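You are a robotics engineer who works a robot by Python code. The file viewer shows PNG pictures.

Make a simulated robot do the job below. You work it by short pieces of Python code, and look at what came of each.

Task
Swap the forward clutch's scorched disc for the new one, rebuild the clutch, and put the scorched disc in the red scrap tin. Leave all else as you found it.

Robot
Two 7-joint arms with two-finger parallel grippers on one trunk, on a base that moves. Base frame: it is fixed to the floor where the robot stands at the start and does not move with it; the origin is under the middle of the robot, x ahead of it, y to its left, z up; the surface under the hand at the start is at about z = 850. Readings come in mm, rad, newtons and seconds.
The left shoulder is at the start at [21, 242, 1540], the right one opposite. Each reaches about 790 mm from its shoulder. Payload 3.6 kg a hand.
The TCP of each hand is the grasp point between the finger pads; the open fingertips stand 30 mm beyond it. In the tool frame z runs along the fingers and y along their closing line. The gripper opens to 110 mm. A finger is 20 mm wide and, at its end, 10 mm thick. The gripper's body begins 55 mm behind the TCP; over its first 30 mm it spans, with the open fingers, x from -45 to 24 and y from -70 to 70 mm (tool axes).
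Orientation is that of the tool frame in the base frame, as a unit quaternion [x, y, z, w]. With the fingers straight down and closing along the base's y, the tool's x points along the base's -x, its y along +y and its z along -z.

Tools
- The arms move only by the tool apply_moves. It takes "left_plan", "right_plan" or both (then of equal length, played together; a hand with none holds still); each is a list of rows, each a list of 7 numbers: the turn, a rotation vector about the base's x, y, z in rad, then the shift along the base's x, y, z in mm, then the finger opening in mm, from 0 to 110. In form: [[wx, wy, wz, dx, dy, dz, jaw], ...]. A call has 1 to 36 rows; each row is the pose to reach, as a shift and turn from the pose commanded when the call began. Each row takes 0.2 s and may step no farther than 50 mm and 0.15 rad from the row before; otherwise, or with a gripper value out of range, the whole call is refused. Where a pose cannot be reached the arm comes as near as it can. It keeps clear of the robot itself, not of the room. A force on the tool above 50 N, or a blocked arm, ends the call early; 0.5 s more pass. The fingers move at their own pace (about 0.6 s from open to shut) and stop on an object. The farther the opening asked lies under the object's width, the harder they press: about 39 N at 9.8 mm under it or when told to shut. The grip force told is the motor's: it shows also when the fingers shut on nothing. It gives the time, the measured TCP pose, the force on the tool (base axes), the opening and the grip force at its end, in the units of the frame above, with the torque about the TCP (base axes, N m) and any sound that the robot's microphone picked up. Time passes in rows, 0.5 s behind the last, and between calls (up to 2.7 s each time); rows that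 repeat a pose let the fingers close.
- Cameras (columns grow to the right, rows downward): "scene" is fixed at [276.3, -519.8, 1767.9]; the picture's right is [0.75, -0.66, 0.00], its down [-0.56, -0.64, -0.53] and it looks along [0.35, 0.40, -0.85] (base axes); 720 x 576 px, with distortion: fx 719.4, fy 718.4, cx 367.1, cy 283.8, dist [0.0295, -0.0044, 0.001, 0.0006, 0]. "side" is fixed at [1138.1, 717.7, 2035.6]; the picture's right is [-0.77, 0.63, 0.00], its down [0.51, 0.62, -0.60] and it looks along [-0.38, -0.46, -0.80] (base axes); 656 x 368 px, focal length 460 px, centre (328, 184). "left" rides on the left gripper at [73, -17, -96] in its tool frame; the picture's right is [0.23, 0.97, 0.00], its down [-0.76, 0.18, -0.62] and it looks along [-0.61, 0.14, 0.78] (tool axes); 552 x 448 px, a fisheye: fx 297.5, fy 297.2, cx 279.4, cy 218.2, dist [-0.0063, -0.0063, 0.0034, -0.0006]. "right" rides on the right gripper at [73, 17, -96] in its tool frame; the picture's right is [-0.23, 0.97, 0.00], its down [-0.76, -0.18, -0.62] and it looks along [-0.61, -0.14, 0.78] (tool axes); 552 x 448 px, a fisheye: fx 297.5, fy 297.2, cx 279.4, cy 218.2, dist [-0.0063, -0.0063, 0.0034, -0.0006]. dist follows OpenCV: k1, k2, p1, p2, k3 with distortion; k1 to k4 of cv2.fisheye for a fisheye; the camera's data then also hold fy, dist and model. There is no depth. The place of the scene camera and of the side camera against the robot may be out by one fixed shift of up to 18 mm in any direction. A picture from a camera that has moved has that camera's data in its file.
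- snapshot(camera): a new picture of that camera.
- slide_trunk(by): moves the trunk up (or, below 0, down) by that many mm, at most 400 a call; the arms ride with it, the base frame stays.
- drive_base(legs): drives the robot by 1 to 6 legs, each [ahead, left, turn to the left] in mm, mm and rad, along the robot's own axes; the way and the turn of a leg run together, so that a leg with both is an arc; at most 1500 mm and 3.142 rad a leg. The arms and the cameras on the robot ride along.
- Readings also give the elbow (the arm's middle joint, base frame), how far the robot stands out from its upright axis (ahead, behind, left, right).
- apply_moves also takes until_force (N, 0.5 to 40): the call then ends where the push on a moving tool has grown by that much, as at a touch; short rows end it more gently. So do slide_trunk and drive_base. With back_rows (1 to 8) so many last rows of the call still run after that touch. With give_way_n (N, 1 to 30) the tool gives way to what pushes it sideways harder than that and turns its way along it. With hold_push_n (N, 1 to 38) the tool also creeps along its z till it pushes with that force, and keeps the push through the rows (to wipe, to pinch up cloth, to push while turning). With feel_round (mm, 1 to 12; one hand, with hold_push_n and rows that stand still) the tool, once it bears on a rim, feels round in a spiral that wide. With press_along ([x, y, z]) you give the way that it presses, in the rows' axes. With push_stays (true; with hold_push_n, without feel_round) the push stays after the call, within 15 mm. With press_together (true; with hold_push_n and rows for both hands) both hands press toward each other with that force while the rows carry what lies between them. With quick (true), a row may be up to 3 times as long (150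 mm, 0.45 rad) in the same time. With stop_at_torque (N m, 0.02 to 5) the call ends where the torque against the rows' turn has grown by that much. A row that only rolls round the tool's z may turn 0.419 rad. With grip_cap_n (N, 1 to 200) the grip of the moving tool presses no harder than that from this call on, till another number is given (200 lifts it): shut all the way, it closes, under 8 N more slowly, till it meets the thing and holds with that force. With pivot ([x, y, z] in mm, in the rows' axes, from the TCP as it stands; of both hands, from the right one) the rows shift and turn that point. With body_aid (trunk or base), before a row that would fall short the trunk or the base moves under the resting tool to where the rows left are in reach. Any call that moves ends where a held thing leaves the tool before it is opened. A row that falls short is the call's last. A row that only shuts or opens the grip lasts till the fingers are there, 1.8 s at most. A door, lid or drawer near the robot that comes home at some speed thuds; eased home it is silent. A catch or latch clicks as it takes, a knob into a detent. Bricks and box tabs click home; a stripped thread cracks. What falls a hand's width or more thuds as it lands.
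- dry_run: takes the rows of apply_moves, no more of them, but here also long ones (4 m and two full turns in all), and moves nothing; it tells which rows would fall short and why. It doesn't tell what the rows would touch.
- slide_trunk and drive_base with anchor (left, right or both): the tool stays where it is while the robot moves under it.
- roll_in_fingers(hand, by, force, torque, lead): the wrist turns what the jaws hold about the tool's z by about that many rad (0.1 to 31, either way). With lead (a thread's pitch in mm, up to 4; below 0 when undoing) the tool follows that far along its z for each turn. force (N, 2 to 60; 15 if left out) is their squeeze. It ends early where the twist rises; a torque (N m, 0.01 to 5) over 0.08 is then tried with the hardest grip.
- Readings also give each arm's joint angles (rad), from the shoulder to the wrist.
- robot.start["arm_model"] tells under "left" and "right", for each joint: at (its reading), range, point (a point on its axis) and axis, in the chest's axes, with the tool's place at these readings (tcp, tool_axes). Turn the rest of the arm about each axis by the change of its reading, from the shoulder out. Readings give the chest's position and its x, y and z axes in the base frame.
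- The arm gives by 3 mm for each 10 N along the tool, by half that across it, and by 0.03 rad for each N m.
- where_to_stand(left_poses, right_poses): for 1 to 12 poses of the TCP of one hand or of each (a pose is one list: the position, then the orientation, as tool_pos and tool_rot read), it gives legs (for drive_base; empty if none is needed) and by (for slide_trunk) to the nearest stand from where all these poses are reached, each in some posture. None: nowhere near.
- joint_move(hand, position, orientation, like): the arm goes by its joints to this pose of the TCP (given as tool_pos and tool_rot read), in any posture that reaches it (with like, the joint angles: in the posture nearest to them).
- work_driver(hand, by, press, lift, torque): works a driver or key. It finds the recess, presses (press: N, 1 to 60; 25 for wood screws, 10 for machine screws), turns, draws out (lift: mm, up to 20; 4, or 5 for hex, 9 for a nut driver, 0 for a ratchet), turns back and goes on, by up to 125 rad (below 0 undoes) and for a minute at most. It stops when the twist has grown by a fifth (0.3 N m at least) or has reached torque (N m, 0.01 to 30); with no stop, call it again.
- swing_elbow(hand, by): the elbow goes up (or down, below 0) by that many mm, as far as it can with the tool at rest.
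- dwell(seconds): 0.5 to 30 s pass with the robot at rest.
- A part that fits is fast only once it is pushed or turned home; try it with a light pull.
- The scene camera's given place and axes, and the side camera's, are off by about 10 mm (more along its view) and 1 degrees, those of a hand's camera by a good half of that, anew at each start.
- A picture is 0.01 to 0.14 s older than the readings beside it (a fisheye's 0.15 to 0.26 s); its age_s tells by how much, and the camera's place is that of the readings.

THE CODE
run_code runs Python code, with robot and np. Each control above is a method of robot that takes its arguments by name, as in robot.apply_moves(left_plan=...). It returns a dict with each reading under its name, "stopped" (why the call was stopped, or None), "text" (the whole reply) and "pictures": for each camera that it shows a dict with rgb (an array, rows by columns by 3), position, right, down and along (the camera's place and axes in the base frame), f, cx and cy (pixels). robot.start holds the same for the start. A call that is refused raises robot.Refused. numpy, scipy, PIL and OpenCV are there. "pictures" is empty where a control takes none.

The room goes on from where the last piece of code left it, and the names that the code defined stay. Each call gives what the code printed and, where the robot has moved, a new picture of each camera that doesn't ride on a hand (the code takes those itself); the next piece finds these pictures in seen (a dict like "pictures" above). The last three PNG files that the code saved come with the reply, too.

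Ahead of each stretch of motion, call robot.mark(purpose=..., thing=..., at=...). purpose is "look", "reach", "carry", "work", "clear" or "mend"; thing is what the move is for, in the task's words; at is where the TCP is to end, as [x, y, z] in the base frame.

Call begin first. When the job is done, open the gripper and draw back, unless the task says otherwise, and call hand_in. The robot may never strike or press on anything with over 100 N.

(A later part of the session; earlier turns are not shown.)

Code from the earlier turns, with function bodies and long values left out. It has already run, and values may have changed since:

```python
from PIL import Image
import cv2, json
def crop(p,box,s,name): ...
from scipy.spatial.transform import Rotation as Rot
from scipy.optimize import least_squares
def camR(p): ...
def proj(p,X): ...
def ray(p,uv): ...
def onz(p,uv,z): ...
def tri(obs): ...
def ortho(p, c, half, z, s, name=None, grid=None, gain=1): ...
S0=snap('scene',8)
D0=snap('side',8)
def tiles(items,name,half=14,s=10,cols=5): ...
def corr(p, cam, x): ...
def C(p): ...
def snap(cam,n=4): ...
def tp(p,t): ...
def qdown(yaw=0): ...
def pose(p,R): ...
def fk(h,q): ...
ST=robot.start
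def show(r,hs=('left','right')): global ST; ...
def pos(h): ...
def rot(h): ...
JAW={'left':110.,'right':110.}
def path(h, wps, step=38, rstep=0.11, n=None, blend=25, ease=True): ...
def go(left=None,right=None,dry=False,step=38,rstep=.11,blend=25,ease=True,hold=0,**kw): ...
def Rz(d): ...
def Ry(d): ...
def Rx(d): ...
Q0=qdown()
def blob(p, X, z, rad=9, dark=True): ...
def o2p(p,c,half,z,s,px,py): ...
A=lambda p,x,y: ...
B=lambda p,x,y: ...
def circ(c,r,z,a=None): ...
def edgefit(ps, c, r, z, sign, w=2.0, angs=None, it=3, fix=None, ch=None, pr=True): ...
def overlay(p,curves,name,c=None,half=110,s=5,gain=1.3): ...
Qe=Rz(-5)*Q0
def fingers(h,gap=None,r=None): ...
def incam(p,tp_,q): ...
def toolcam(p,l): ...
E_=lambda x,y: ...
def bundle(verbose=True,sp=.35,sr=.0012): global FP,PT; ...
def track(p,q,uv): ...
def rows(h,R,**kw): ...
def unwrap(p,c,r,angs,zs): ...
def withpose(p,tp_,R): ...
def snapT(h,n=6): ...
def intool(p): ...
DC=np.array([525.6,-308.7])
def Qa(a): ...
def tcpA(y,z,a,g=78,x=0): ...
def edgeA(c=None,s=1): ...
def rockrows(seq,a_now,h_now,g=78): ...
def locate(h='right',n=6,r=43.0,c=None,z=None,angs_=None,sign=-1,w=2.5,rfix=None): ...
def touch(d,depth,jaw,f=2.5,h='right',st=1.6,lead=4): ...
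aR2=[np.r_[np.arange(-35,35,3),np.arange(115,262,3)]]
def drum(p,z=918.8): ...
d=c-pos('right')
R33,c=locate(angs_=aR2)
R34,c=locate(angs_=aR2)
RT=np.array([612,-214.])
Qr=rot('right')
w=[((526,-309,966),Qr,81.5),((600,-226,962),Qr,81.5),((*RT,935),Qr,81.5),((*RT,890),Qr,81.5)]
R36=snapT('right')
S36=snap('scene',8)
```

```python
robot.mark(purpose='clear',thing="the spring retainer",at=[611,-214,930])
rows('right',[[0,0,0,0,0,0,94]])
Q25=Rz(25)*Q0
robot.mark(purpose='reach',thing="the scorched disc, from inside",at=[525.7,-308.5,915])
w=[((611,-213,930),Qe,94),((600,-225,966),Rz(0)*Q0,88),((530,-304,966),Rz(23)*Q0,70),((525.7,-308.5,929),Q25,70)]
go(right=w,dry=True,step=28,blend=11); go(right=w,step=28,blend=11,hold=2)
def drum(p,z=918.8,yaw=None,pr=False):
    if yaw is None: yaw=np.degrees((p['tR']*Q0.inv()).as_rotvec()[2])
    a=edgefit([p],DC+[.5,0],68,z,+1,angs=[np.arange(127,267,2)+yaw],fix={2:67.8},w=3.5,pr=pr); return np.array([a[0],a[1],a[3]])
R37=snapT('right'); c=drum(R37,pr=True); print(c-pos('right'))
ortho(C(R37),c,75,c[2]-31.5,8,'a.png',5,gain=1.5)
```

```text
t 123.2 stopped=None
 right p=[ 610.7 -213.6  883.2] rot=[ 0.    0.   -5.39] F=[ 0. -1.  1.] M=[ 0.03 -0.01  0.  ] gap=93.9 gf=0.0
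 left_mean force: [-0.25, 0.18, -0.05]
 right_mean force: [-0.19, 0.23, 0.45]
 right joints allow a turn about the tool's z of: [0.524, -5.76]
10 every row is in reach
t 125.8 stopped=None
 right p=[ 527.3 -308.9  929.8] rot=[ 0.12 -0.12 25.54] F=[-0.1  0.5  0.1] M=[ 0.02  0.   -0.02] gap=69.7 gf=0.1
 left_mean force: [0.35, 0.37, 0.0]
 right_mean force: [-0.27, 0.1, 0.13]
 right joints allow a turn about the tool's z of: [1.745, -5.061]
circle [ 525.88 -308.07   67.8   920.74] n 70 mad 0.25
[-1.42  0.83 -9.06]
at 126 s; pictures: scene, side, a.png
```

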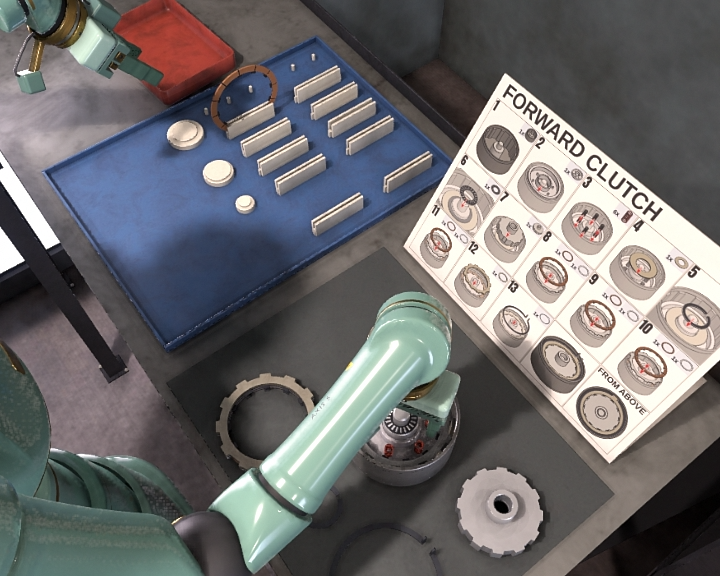

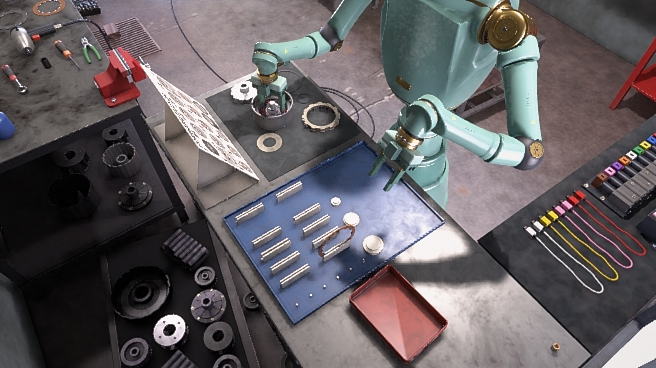

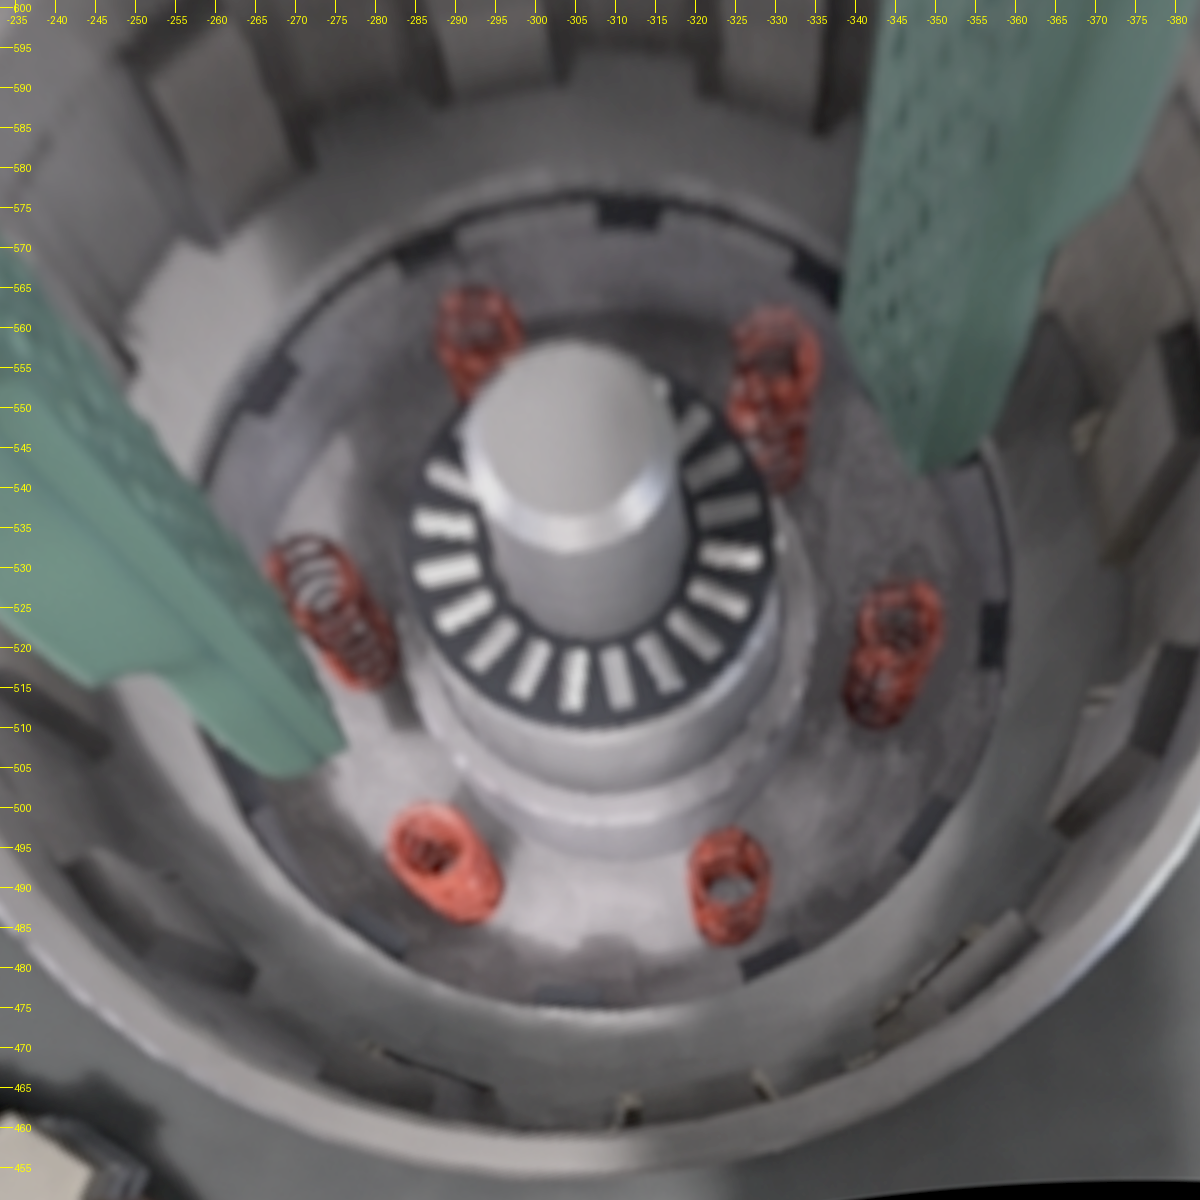

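```python
d=c-pos('right')
rows('right',[[0,0,0,d[0]*min(1,z/6),(d[1]+.3)*min(1,z/6),-z,70] for z in(2.5,5.5,8.5,11,13,14)],until_force=2.5)
R38=snapT('right'); print(drum(R38,pr=True)-pos('right'))
ortho(C(intool(R38)),(0,0),62,-28,10,'a.png',5,gain=1.6)
```

```text
t 127.2 stopped=None
 right p=[ 525.1 -307.5  916.5] rot=[ 0.12 -0.12 25.54] F=[0.9 0.2 0.2] M=[-0.01 -0.02  0.  ] gap=69.7 gf=0.0
 right joints allow a turn about the tool's z of: [1.571, -5.061]
circle [ 456.12 -254.43   67.8  1007.36] n 4 mad 0.00
[-68.98  53.07  90.86]
at 127 s; pictures: scene, side, a.png
```

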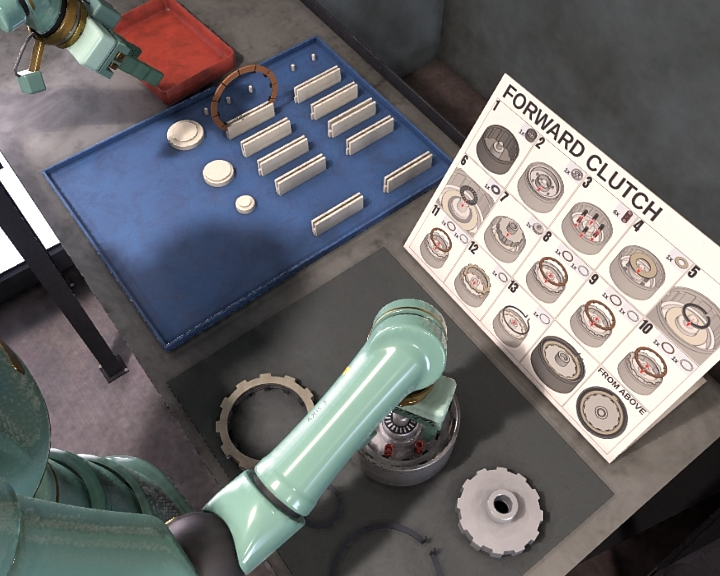

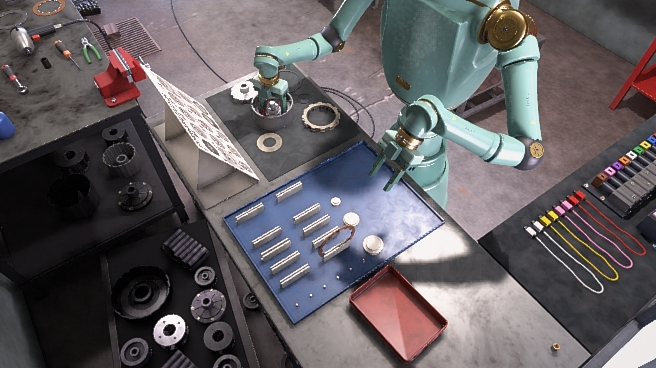

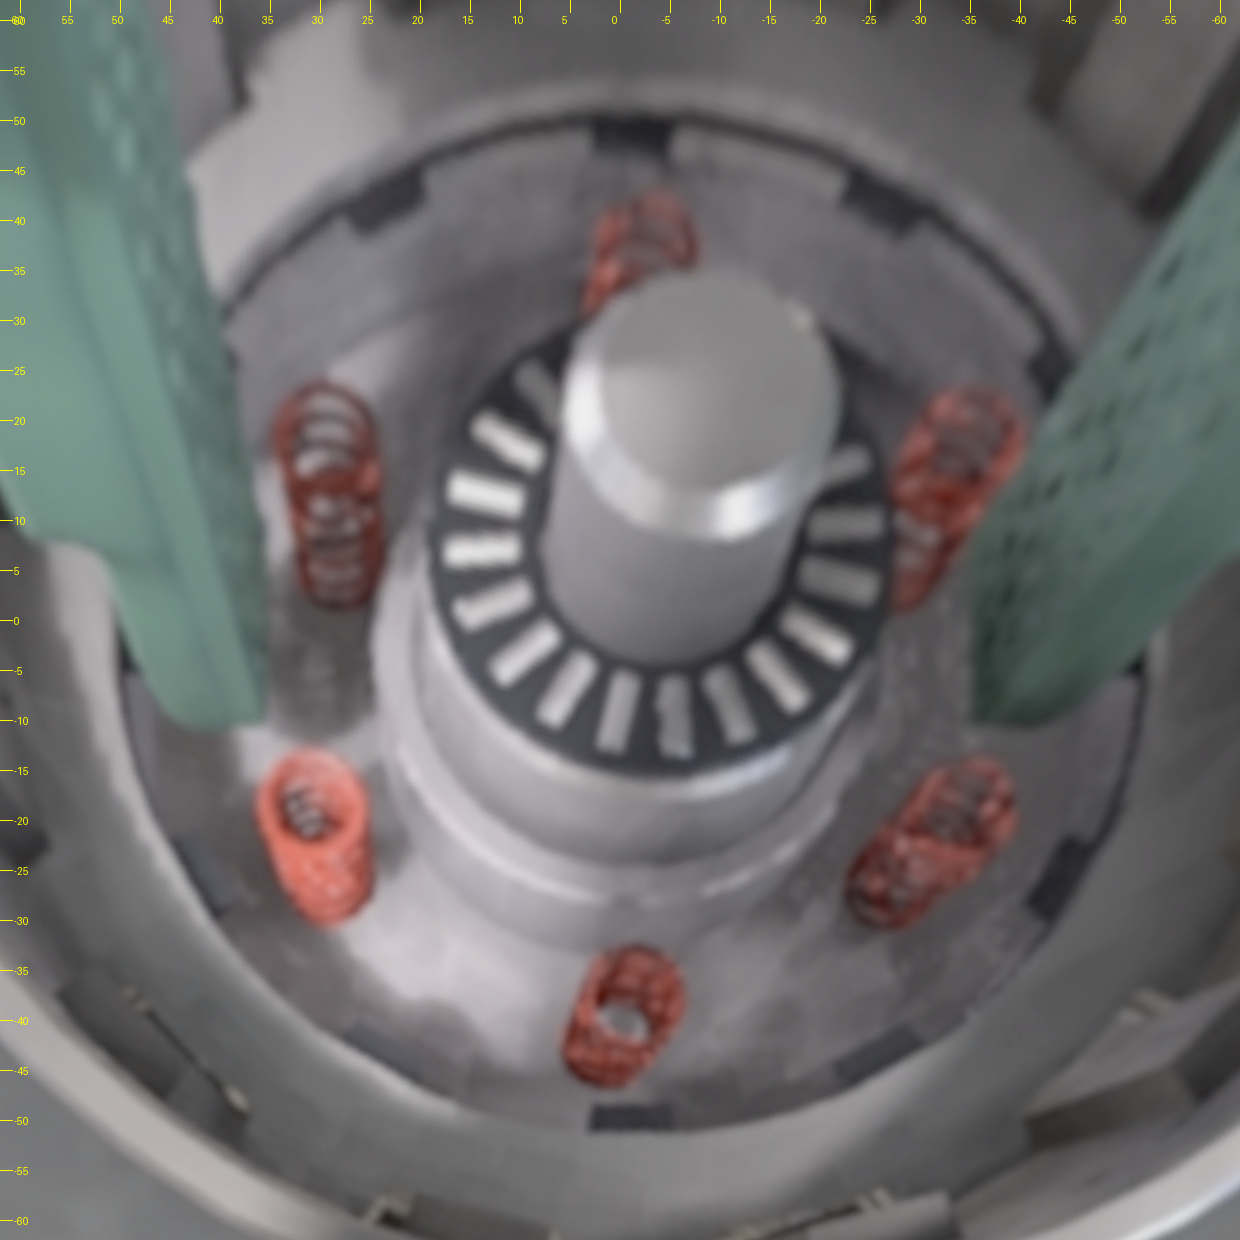

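```python
dd=Rz(25.5).apply([0,-1.1,0])
rows('right',[[0,0,0,dd[0],dd[1],-z,70] for z in(1.2,2.2)],until_force=3)
rows('right',[[0,0,0,0,0,0,83]])
D1in=pos('right').copy(); R39=snapT('right')
robot.mark(purpose='carry',thing="the scorched disc and the steel on it, to the mat",at=[530,-128,883])
rows('right',[[0,0,0,0,0,z,83] for z in(1.5,4,8,12.5,17,22,27,32,37,42,46,48,48)],until_force=10)
R40=snapT('right'); crop(R40,(100,0,460,300),3.5,'a.png'); S40=snap('scene'); crop(S40,(330,345,475,490),7,'b.png')
```

```text
t 127.9 stopped=None
 right p=[ 526.2 -309.3  913.7] rot=[ 0.12 -0.12 25.54] F=[-1.1  1.3  0.4] M=[ 0.01  0.   -0.02] gap=69.7 gf=0.0
 right joints allow a turn about the tool's z of: [1.571, -5.061]
t 133.1 stopped=None
 right p=[ 526.5 -309.3  913.3] rot=[ 0.12 -0.12 25.54] F=[ 0.1 -0.5  0.2] M=[ 0.07  0.06 -0.01] gap=78.0 gf=0.1
 left_mean force: [-0.05, -0.15, -0.04]
 right_mean force: [-0.27, 0.08, -0.32]
 right joints allow a turn about the tool's z of: [1.571, -5.061]
t 136.5 stopped=None
 right p=[ 525.3 -308.6  960.4] rot=[ 0.12 -0.12 25.54] F=[-0.8 -0.1 -1.6] M=[-0.05  0.02  0.02] gap=78.0 gf=0.1
 right joints allow a turn about the tool's z of: [1.571, -5.061]
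at 137 s; pictures: scene, side, a.png, b.png
```

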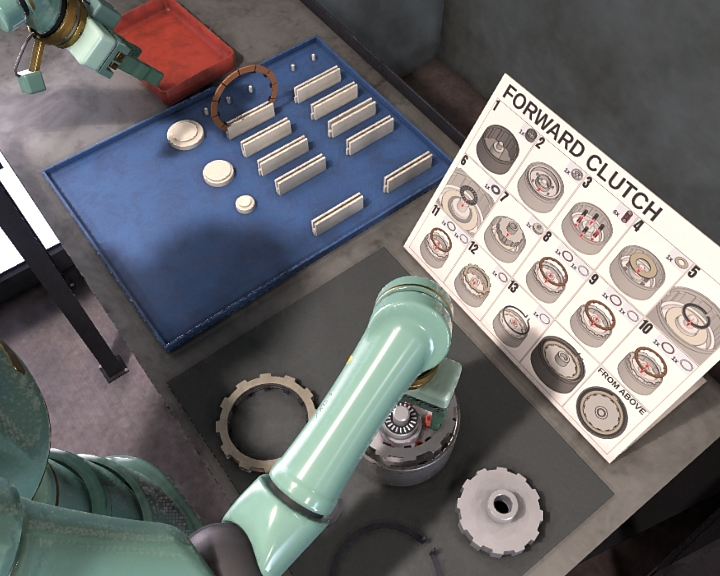

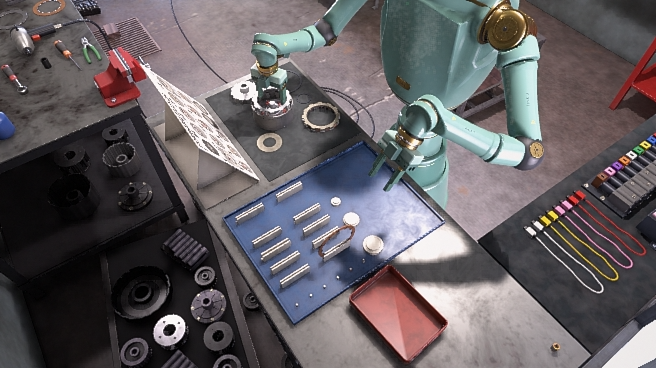

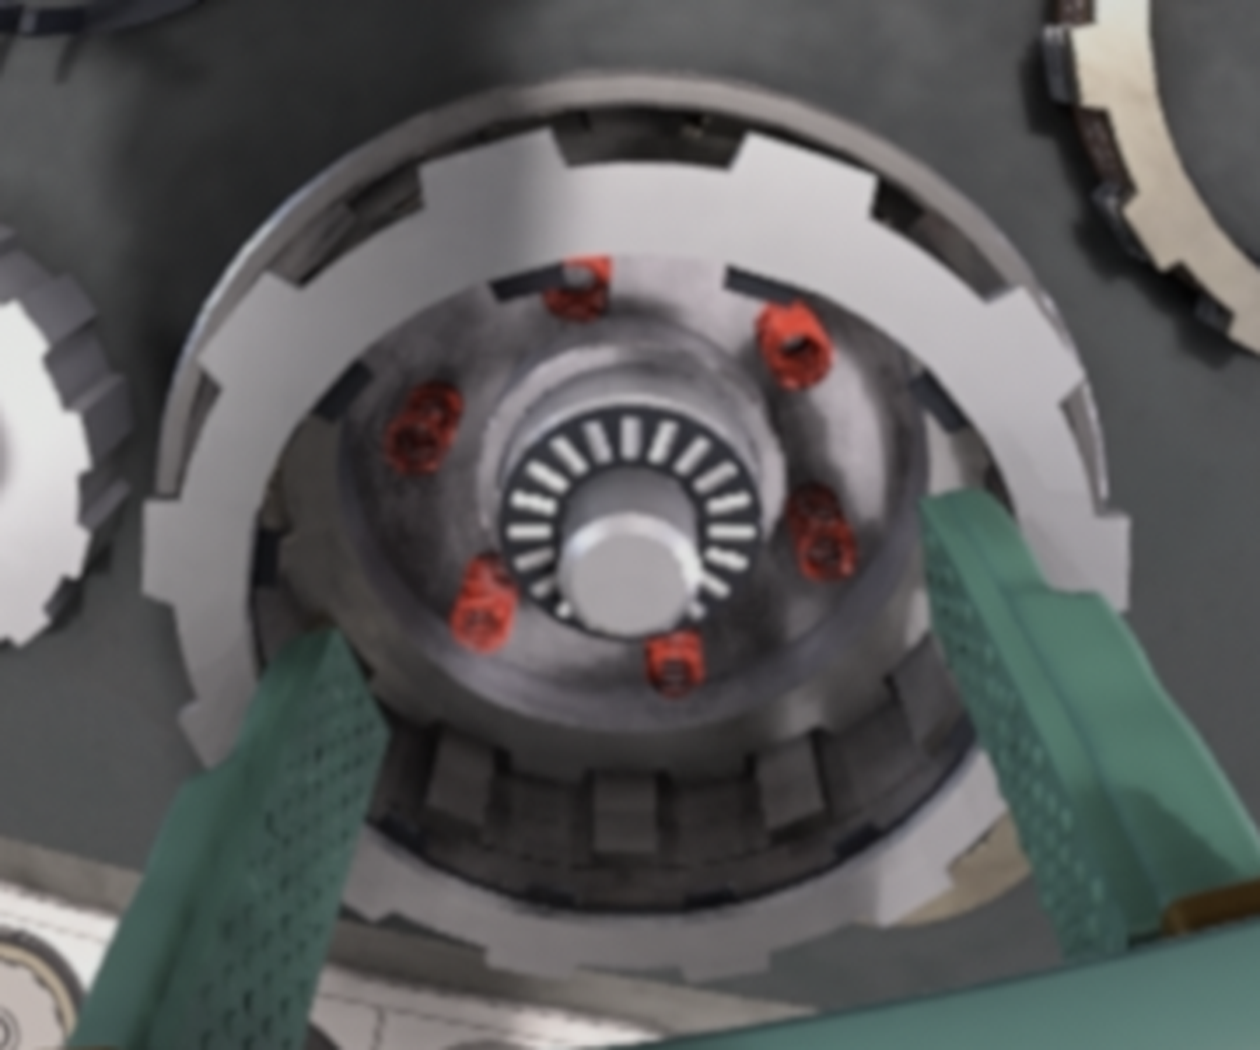

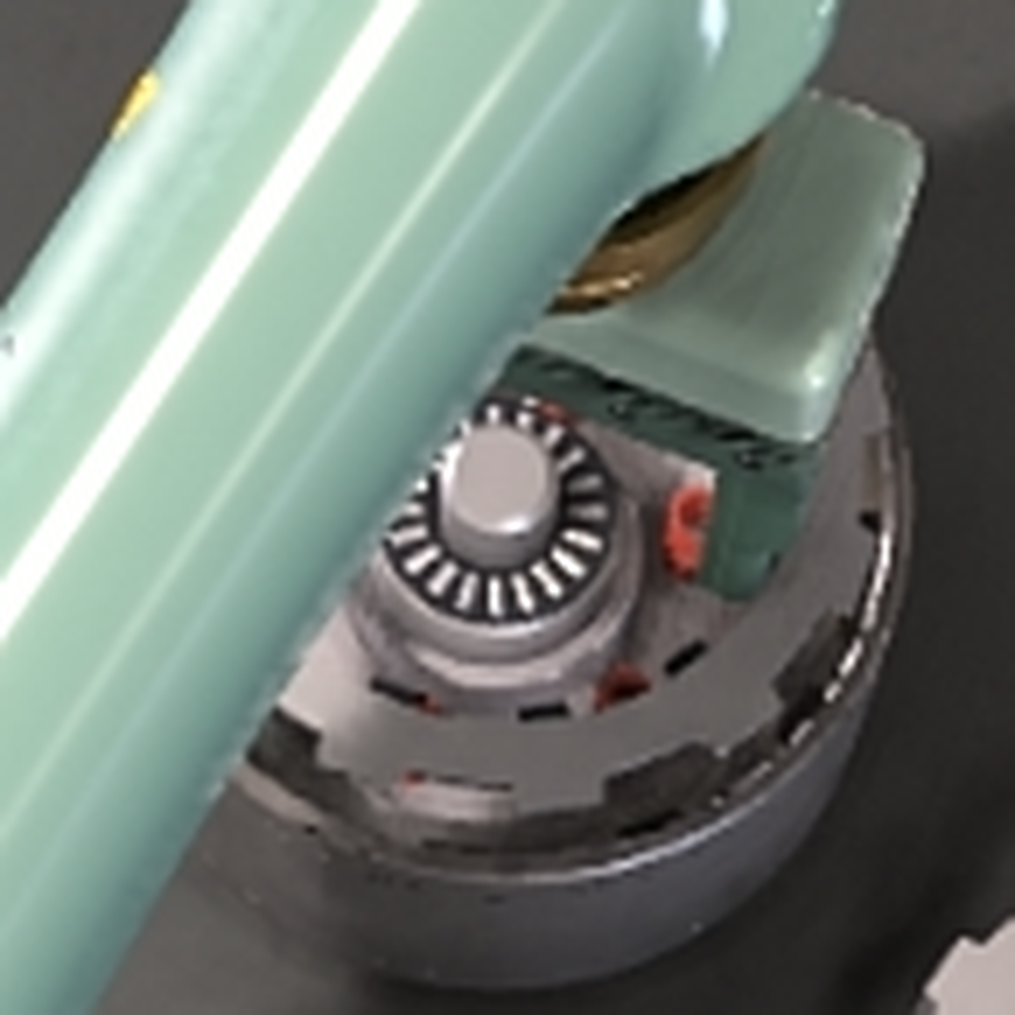

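```python
def brownpts(p,box):
    x0,y0,x1,y1=box; im=p['rgb'][y0:y1,x0:x1].astype(float); r,g,b=im[...,0],im[...,1],im[...,2]
    mk=(r>1.28*g)&(r<1.85*g)&(g>1.15*b)&(r>70)
    v,u=np.nonzero(mk); return np.c_[u+x0,v+y0]
L3=snap('left',6); S3_=snap('scene',6)
views=[(S0,(205,60,285,135)),(D0,(312,220,362,262)),(L3,(265,50,310,170))]
pts=[(C(p),brownpts(p,b)) for p,b in views]; print([len(x[1]) for x in pts])
def ringpts(x,r,n=360):
    R=Rz(x[3])*Rx(x[4]); a=np.linspace(0,2*np.pi,n,endpoint=False)
    return x[:3]+R.apply(np.c_[r*np.cos(a),0*a,r*np.sin(a)])
from scipy.spatial import cKDTree
def f(x):
    return np.concatenate([cKDTree(proj(q,ringpts(x,57.2,2000))).query(u)[0] for q,u in pts])
s=least_squares(f,[709,254,922,-4.3,0],diff_step=1e-4,x_scale=[1,1,1,1,1],loss='soft_l1',f_scale=2); ND=s.x; print(ND)
overlay(S0,[ringpts(ND,52,72),ringpts(ND,62.3,72)],'a.png',ND[:3],half=55,s=9)
overlay(L3,[ringpts(ND,52,72),ringpts(ND,62.3,72)],'b.png',ND[:3],half=80,s=6)
# face-on view of the disc from the scene camera
R_=Rz(ND[3])*Rx(ND[4]); g=(np.arange(900)+.5)/6-75
X=ND[:3]+R_.apply(np.stack(np.broadcast_arrays(g[None,:],0*g[None,:],-g[:,None]),-1).reshape(-1,3)); uv=proj(C(S0),X).reshape(900,900,2).astype(np.float32)
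Image.fromarray(cv2.remap(S0['rgb'],uv[...,0],uv[...,1],cv2.INTER_CUBIC)).save('c.png')
```

```text
[636, 26, 221]
[709.59 255.47 916.88  -4.77  -0.56]
at 137 s; pictures: a.png, b.png, c.png
```

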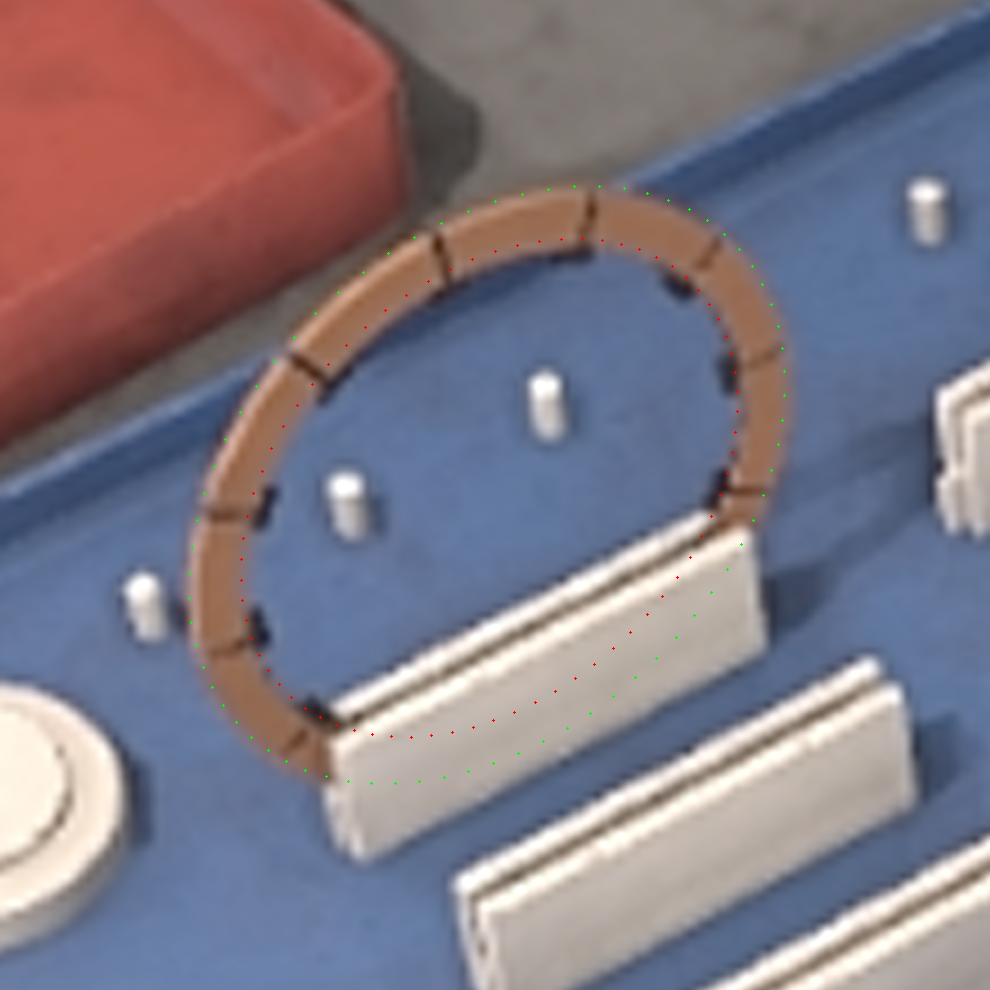

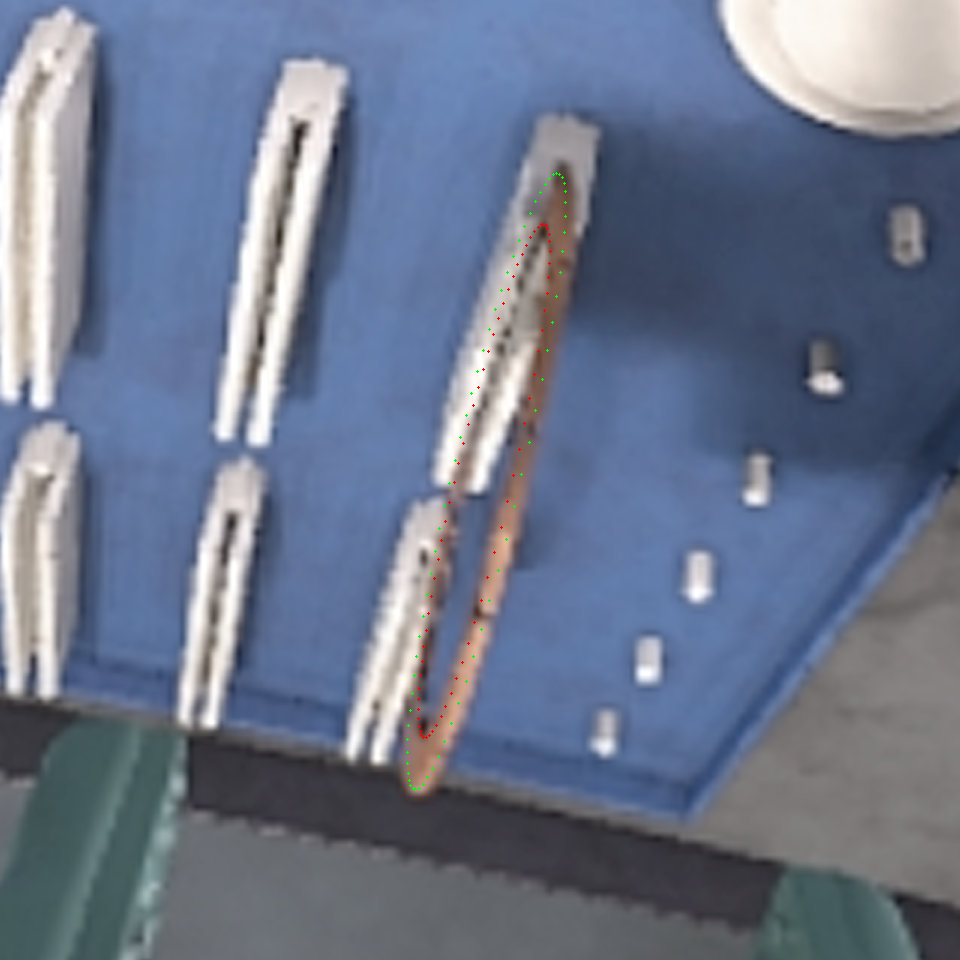

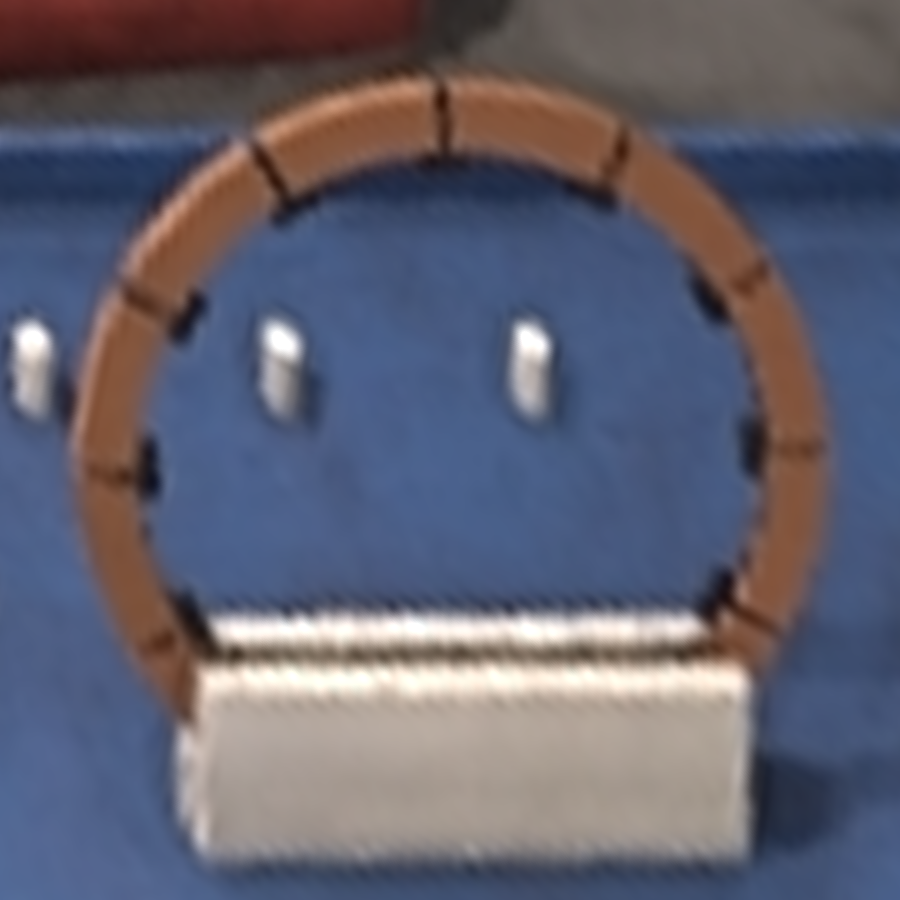

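```python
Qg=Rz(ND[3])*Ry(-31.5)*Q0; zg=Qg.apply([0,0,1]); GP=ND[:3]-78*zg+Rz(ND[3]).apply([0,.5,0]); print(GP,zg)
SC=np.array([532,-124.]); Qc=rot('right')
robot.mark(purpose='carry',thing="the scorched disc and its steel to the mat; left hand to the new disc",at=[532,-124,883])
rw=[((526,-298,968),Qc,83),((531,-140,962),Qc,83),((*SC,935),Qc,83),((*SC,890),Qc,83)]
lw=[(GP-75*zg,Qg,36),(GP-35*zg,Qg,30)]
go(lw,rw,dry=True,step=22,blend=14)
go(lw,rw,step=22,blend=14)
touch((0,0),12,83,f=2.5,st=1.7)
SCpose=pos('right').copy(); SCrot=rot('right')
R41=snapT('right'); L4=snapT('left'); S41=snap('scene',8)
overlay(L4,[ringpts(ND,52,72),ringpts(ND,62.3,72),fingers('left')],'a.png',(280,150),half=140,s=4)
ortho(C(S41),DC,85,886,7,'b.png',10,gain=1.3); crop(R41,(100,0,460,300),3,'c.png')
```

```text
[669.02 259.36 983.39] [ 0.52 -0.04 -0.85]
13 every row is in reach
t 140.5 stopped=None
 left p=[ 649.9  259.7 1014.2] rot=[ -1.28 -31.7   -4.76] F=[-0.8  0.2 -0.2] M=[-0.02  0.03  0.01] gap=30.2 gf=0.1
 right p=[ 532.  -123.7  890.8] rot=[ 0.12 -0.12 25.54] F=[-0.6  0.2 -1. ] M=[ 0.01 -0.05  0.01] gap=78.0 gf=0.0
 left joints allow a turn about the tool's z of: [4.189, -2.793]
 right joints allow a turn about the tool's z of: [0.524, -5.585]
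t 142.5 stopped=stopped in row 7 (right hand): the force on the tool changed by as much as was asked; the commanded pose now lies on the row's line, as far along as the tool got
 right p=[ 533. -124.  883.] rot=[ 0.    0.   25.41] F=[-0.6 -1.1  1.6] M=[-0.12  0.04  0.  ] gap=78.0 gf=0.0
 right joints allow a turn about the tool's z of: [0.349, -5.585]
 stopped in row 7 (right hand): the force on the tool changed by as much as was asked; the commanded pose now lies on the row's line, as far along as the tool got
at 142 s; pictures: scene, side, a.png, b.png, c.png
```

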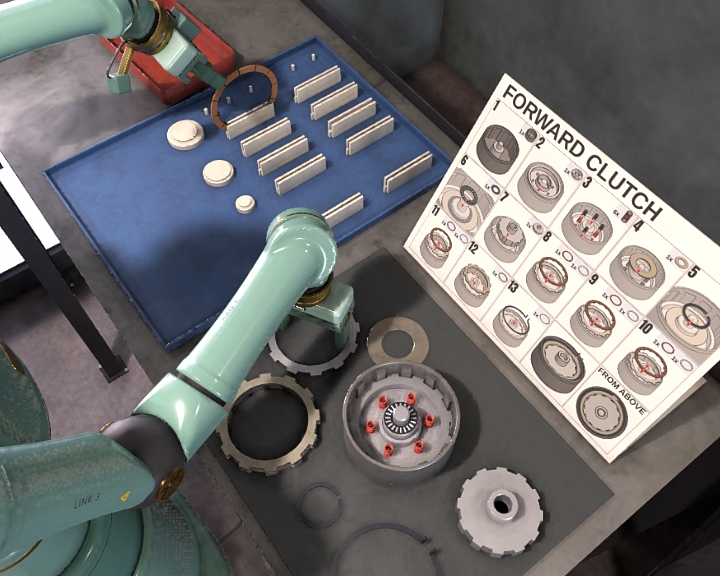

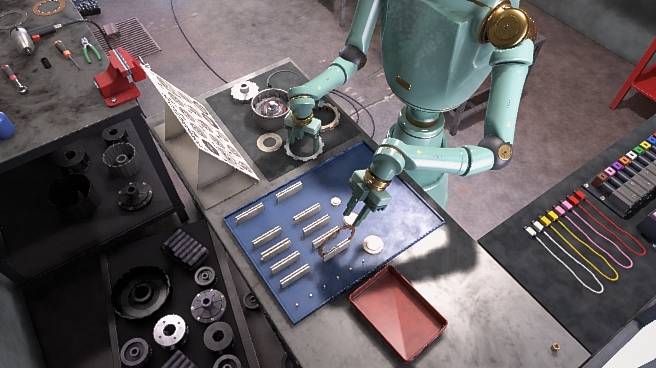

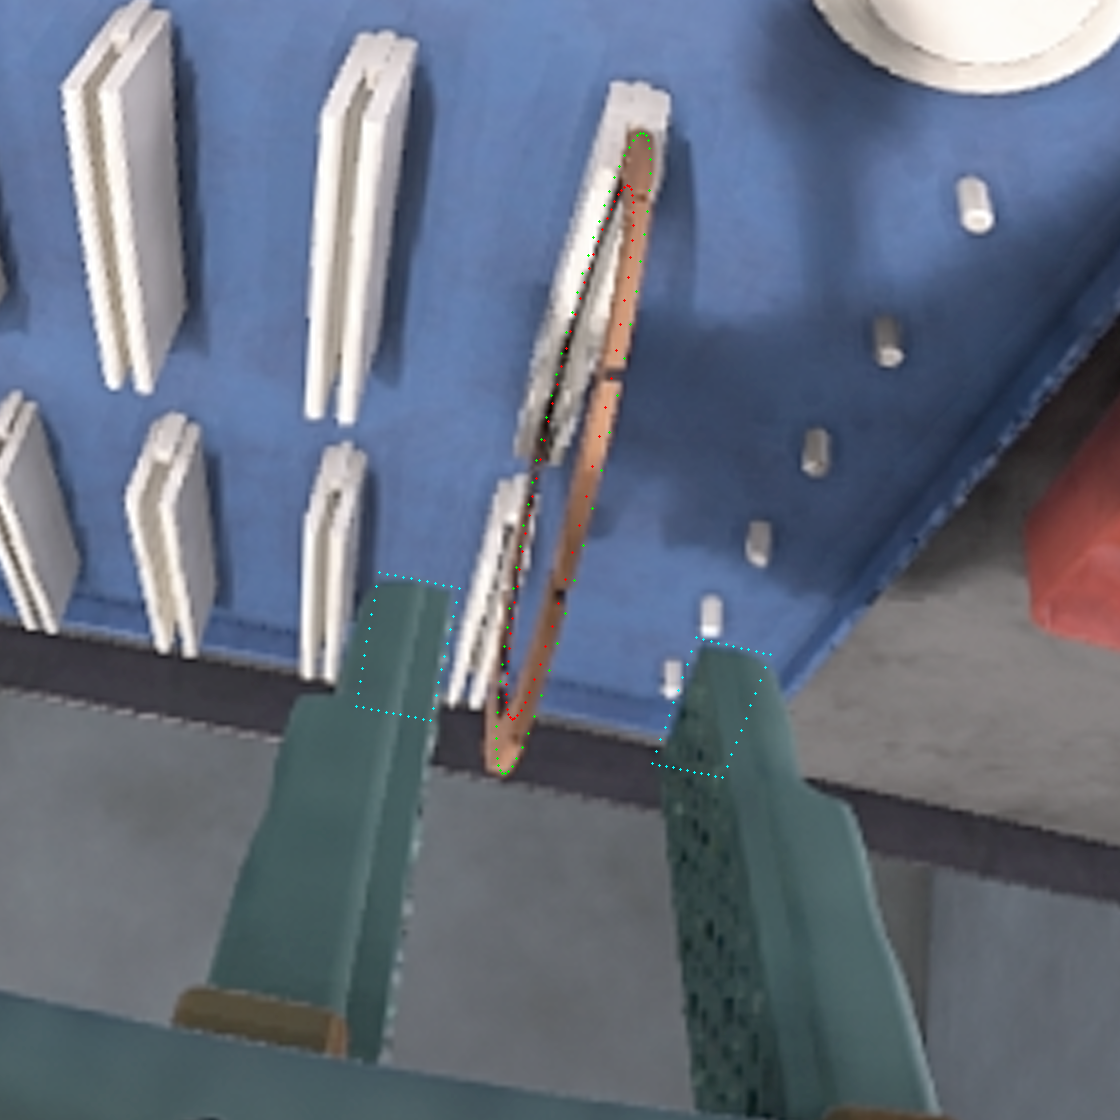

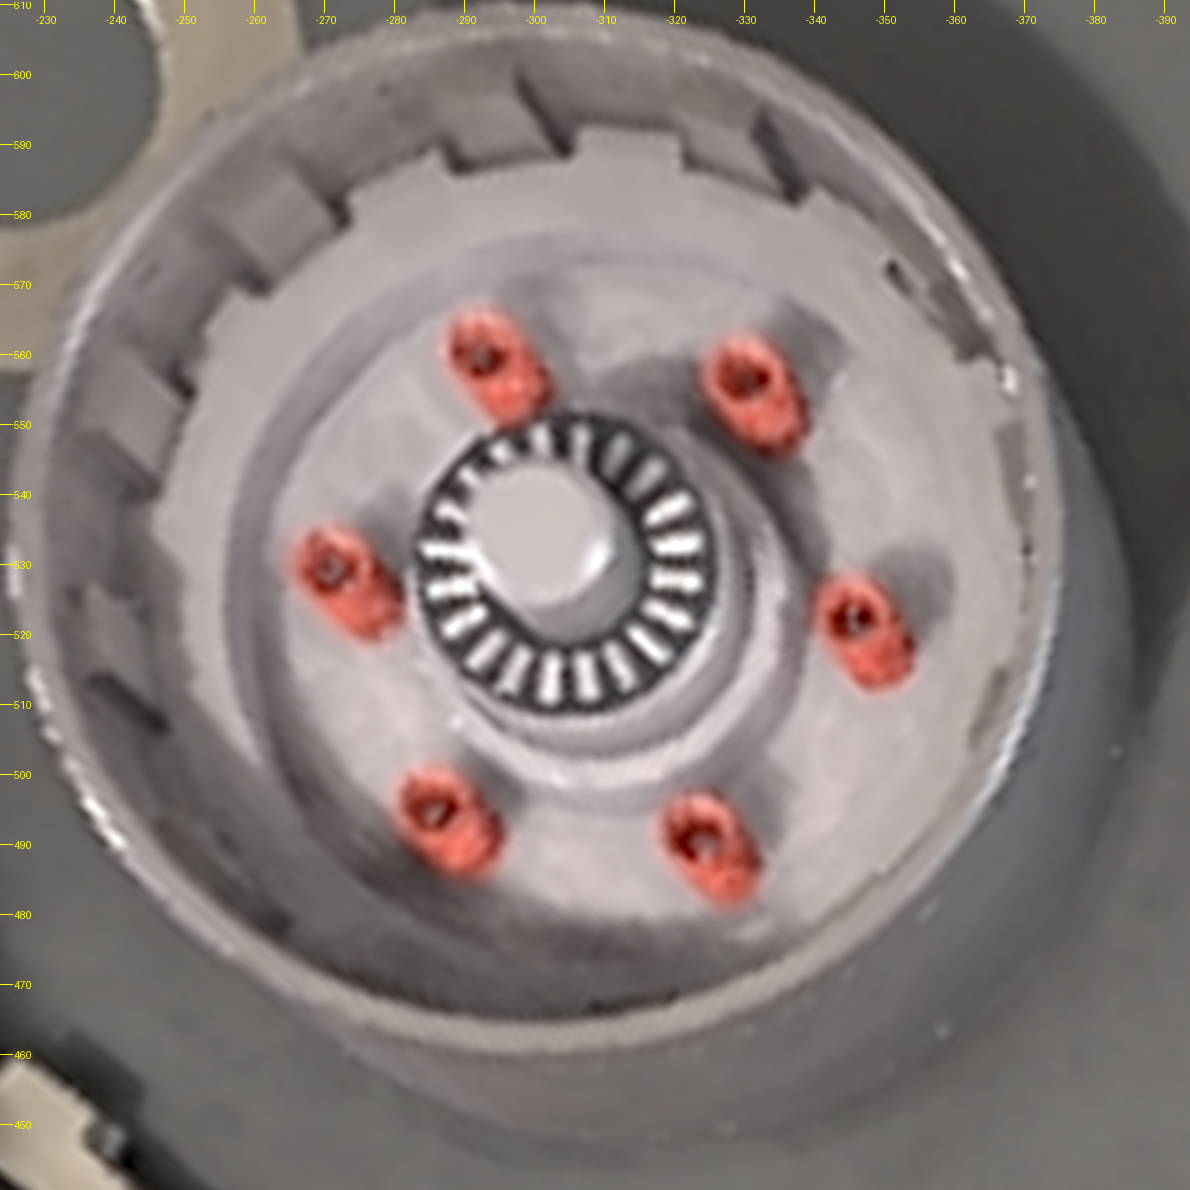

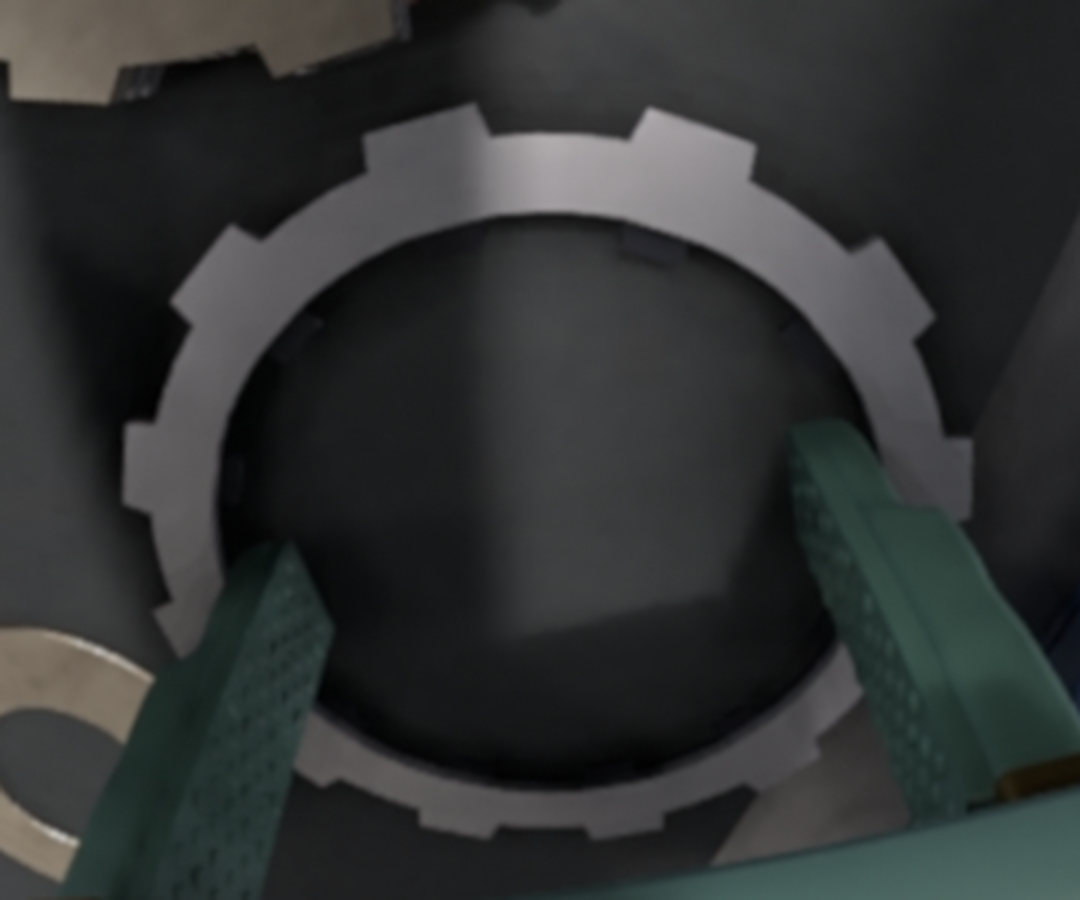

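```python
robot.mark(purpose='reach',thing="the new disc",at=[float(v) for v in GP])
lw=[(GP,Qg,24)]; n=4
lp=path('left',lw,n=n,blend=0); lp+= [lp[-1][:6]+[0.]]*3
rp=[[0,0,0,0,0,0,68]]*2+[[0,0,0,0,0,z,68] for z in(0,0,0,0,0)]
r=robot.apply_moves(left_plan=lp,right_plan=rp); JAW['left']=0.; JAW['right']=68.; show(r)
L5=snapT('left'); overlay(L5,[ringpts(ND,52,72),ringpts(ND,62.3,72),fingers('left')],'a.png',(280,150),half=140,s=4)
# disc in the left tool's frame
DL=rot('left').inv().apply(ND[:3]-pos('left')); print(DL)
def Qleft(psi,roll):
    # tool z level with heading psi, closing line upright
    z=Rz(psi).apply([1,0,0]); y=np.array([0,0,roll*1.]); x=np.cross(y,z); return Rot.from_matrix(np.c_[x,y,z])
for psi in(-64.5,-94.5):
  for roll in(1,-1):
    Ql=Qleft(psi,roll); HC=np.array([480,-60,965.]); tl=HC-Ql.apply([0,0,78])
    rv=(Ql*rot('left').inv()).as_rotvec(); 
    row1=[0,0,0,0,0,50,0]; row2=[*rv,*(tl-pos('left')),0]
    print(psi,roll,np.linalg.norm(rv),robot.dry_run(left_plan=[row1,[float(v) for v in row2]])['text'])
for yaw in(55.5,85.5):
    rv=(Rz(yaw)*Q0*rot('right').inv()).as_rotvec()
    print(yaw,robot.dry_run(right_plan=[[0,0,0,0,0,60,68],[float(v) for v in [*rv,*(HC+[0,0,45]-pos('right')),68]]])['text'])
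```

```text
t 144.8 stopped=None
 left p=[669.  258.5 982.4] rot=[ -1.51 -31.34  -4.64] F=[ 0.8 -1.   0.3] M=[-0.03  0.   -0.05] gap=1.8 gf=39.0
 right p=[ 531.7 -123.7  883.1] rot=[ 0.    0.   25.29] F=[-0.5 -0.3  1.6] M=[0.01 0.   0.04] gap=68.4 gf=0.0
 left_mean force: [0.33, -0.61, -0.07]
 right_mean force: [-0.07, 0.26, 1.39]
 left joints allow a turn about the tool's z of: [4.014, -2.967]
 right joints allow a turn about the tool's z of: [0.349, -5.585]
[-0.65  0.61 77.13]
-64.5 1 2.401034989711087 every row is in reach
-64.5 -1 1.5674683960517564 every row is in reach
-94.5 1 2.75381125001404 every row is in reach
-94.5 -1 1.6393083219221862 every row is in reach
55.5 every row is in reach
85.5 every row is in reach
at 145 s; pictures: scene, side, a.png
```

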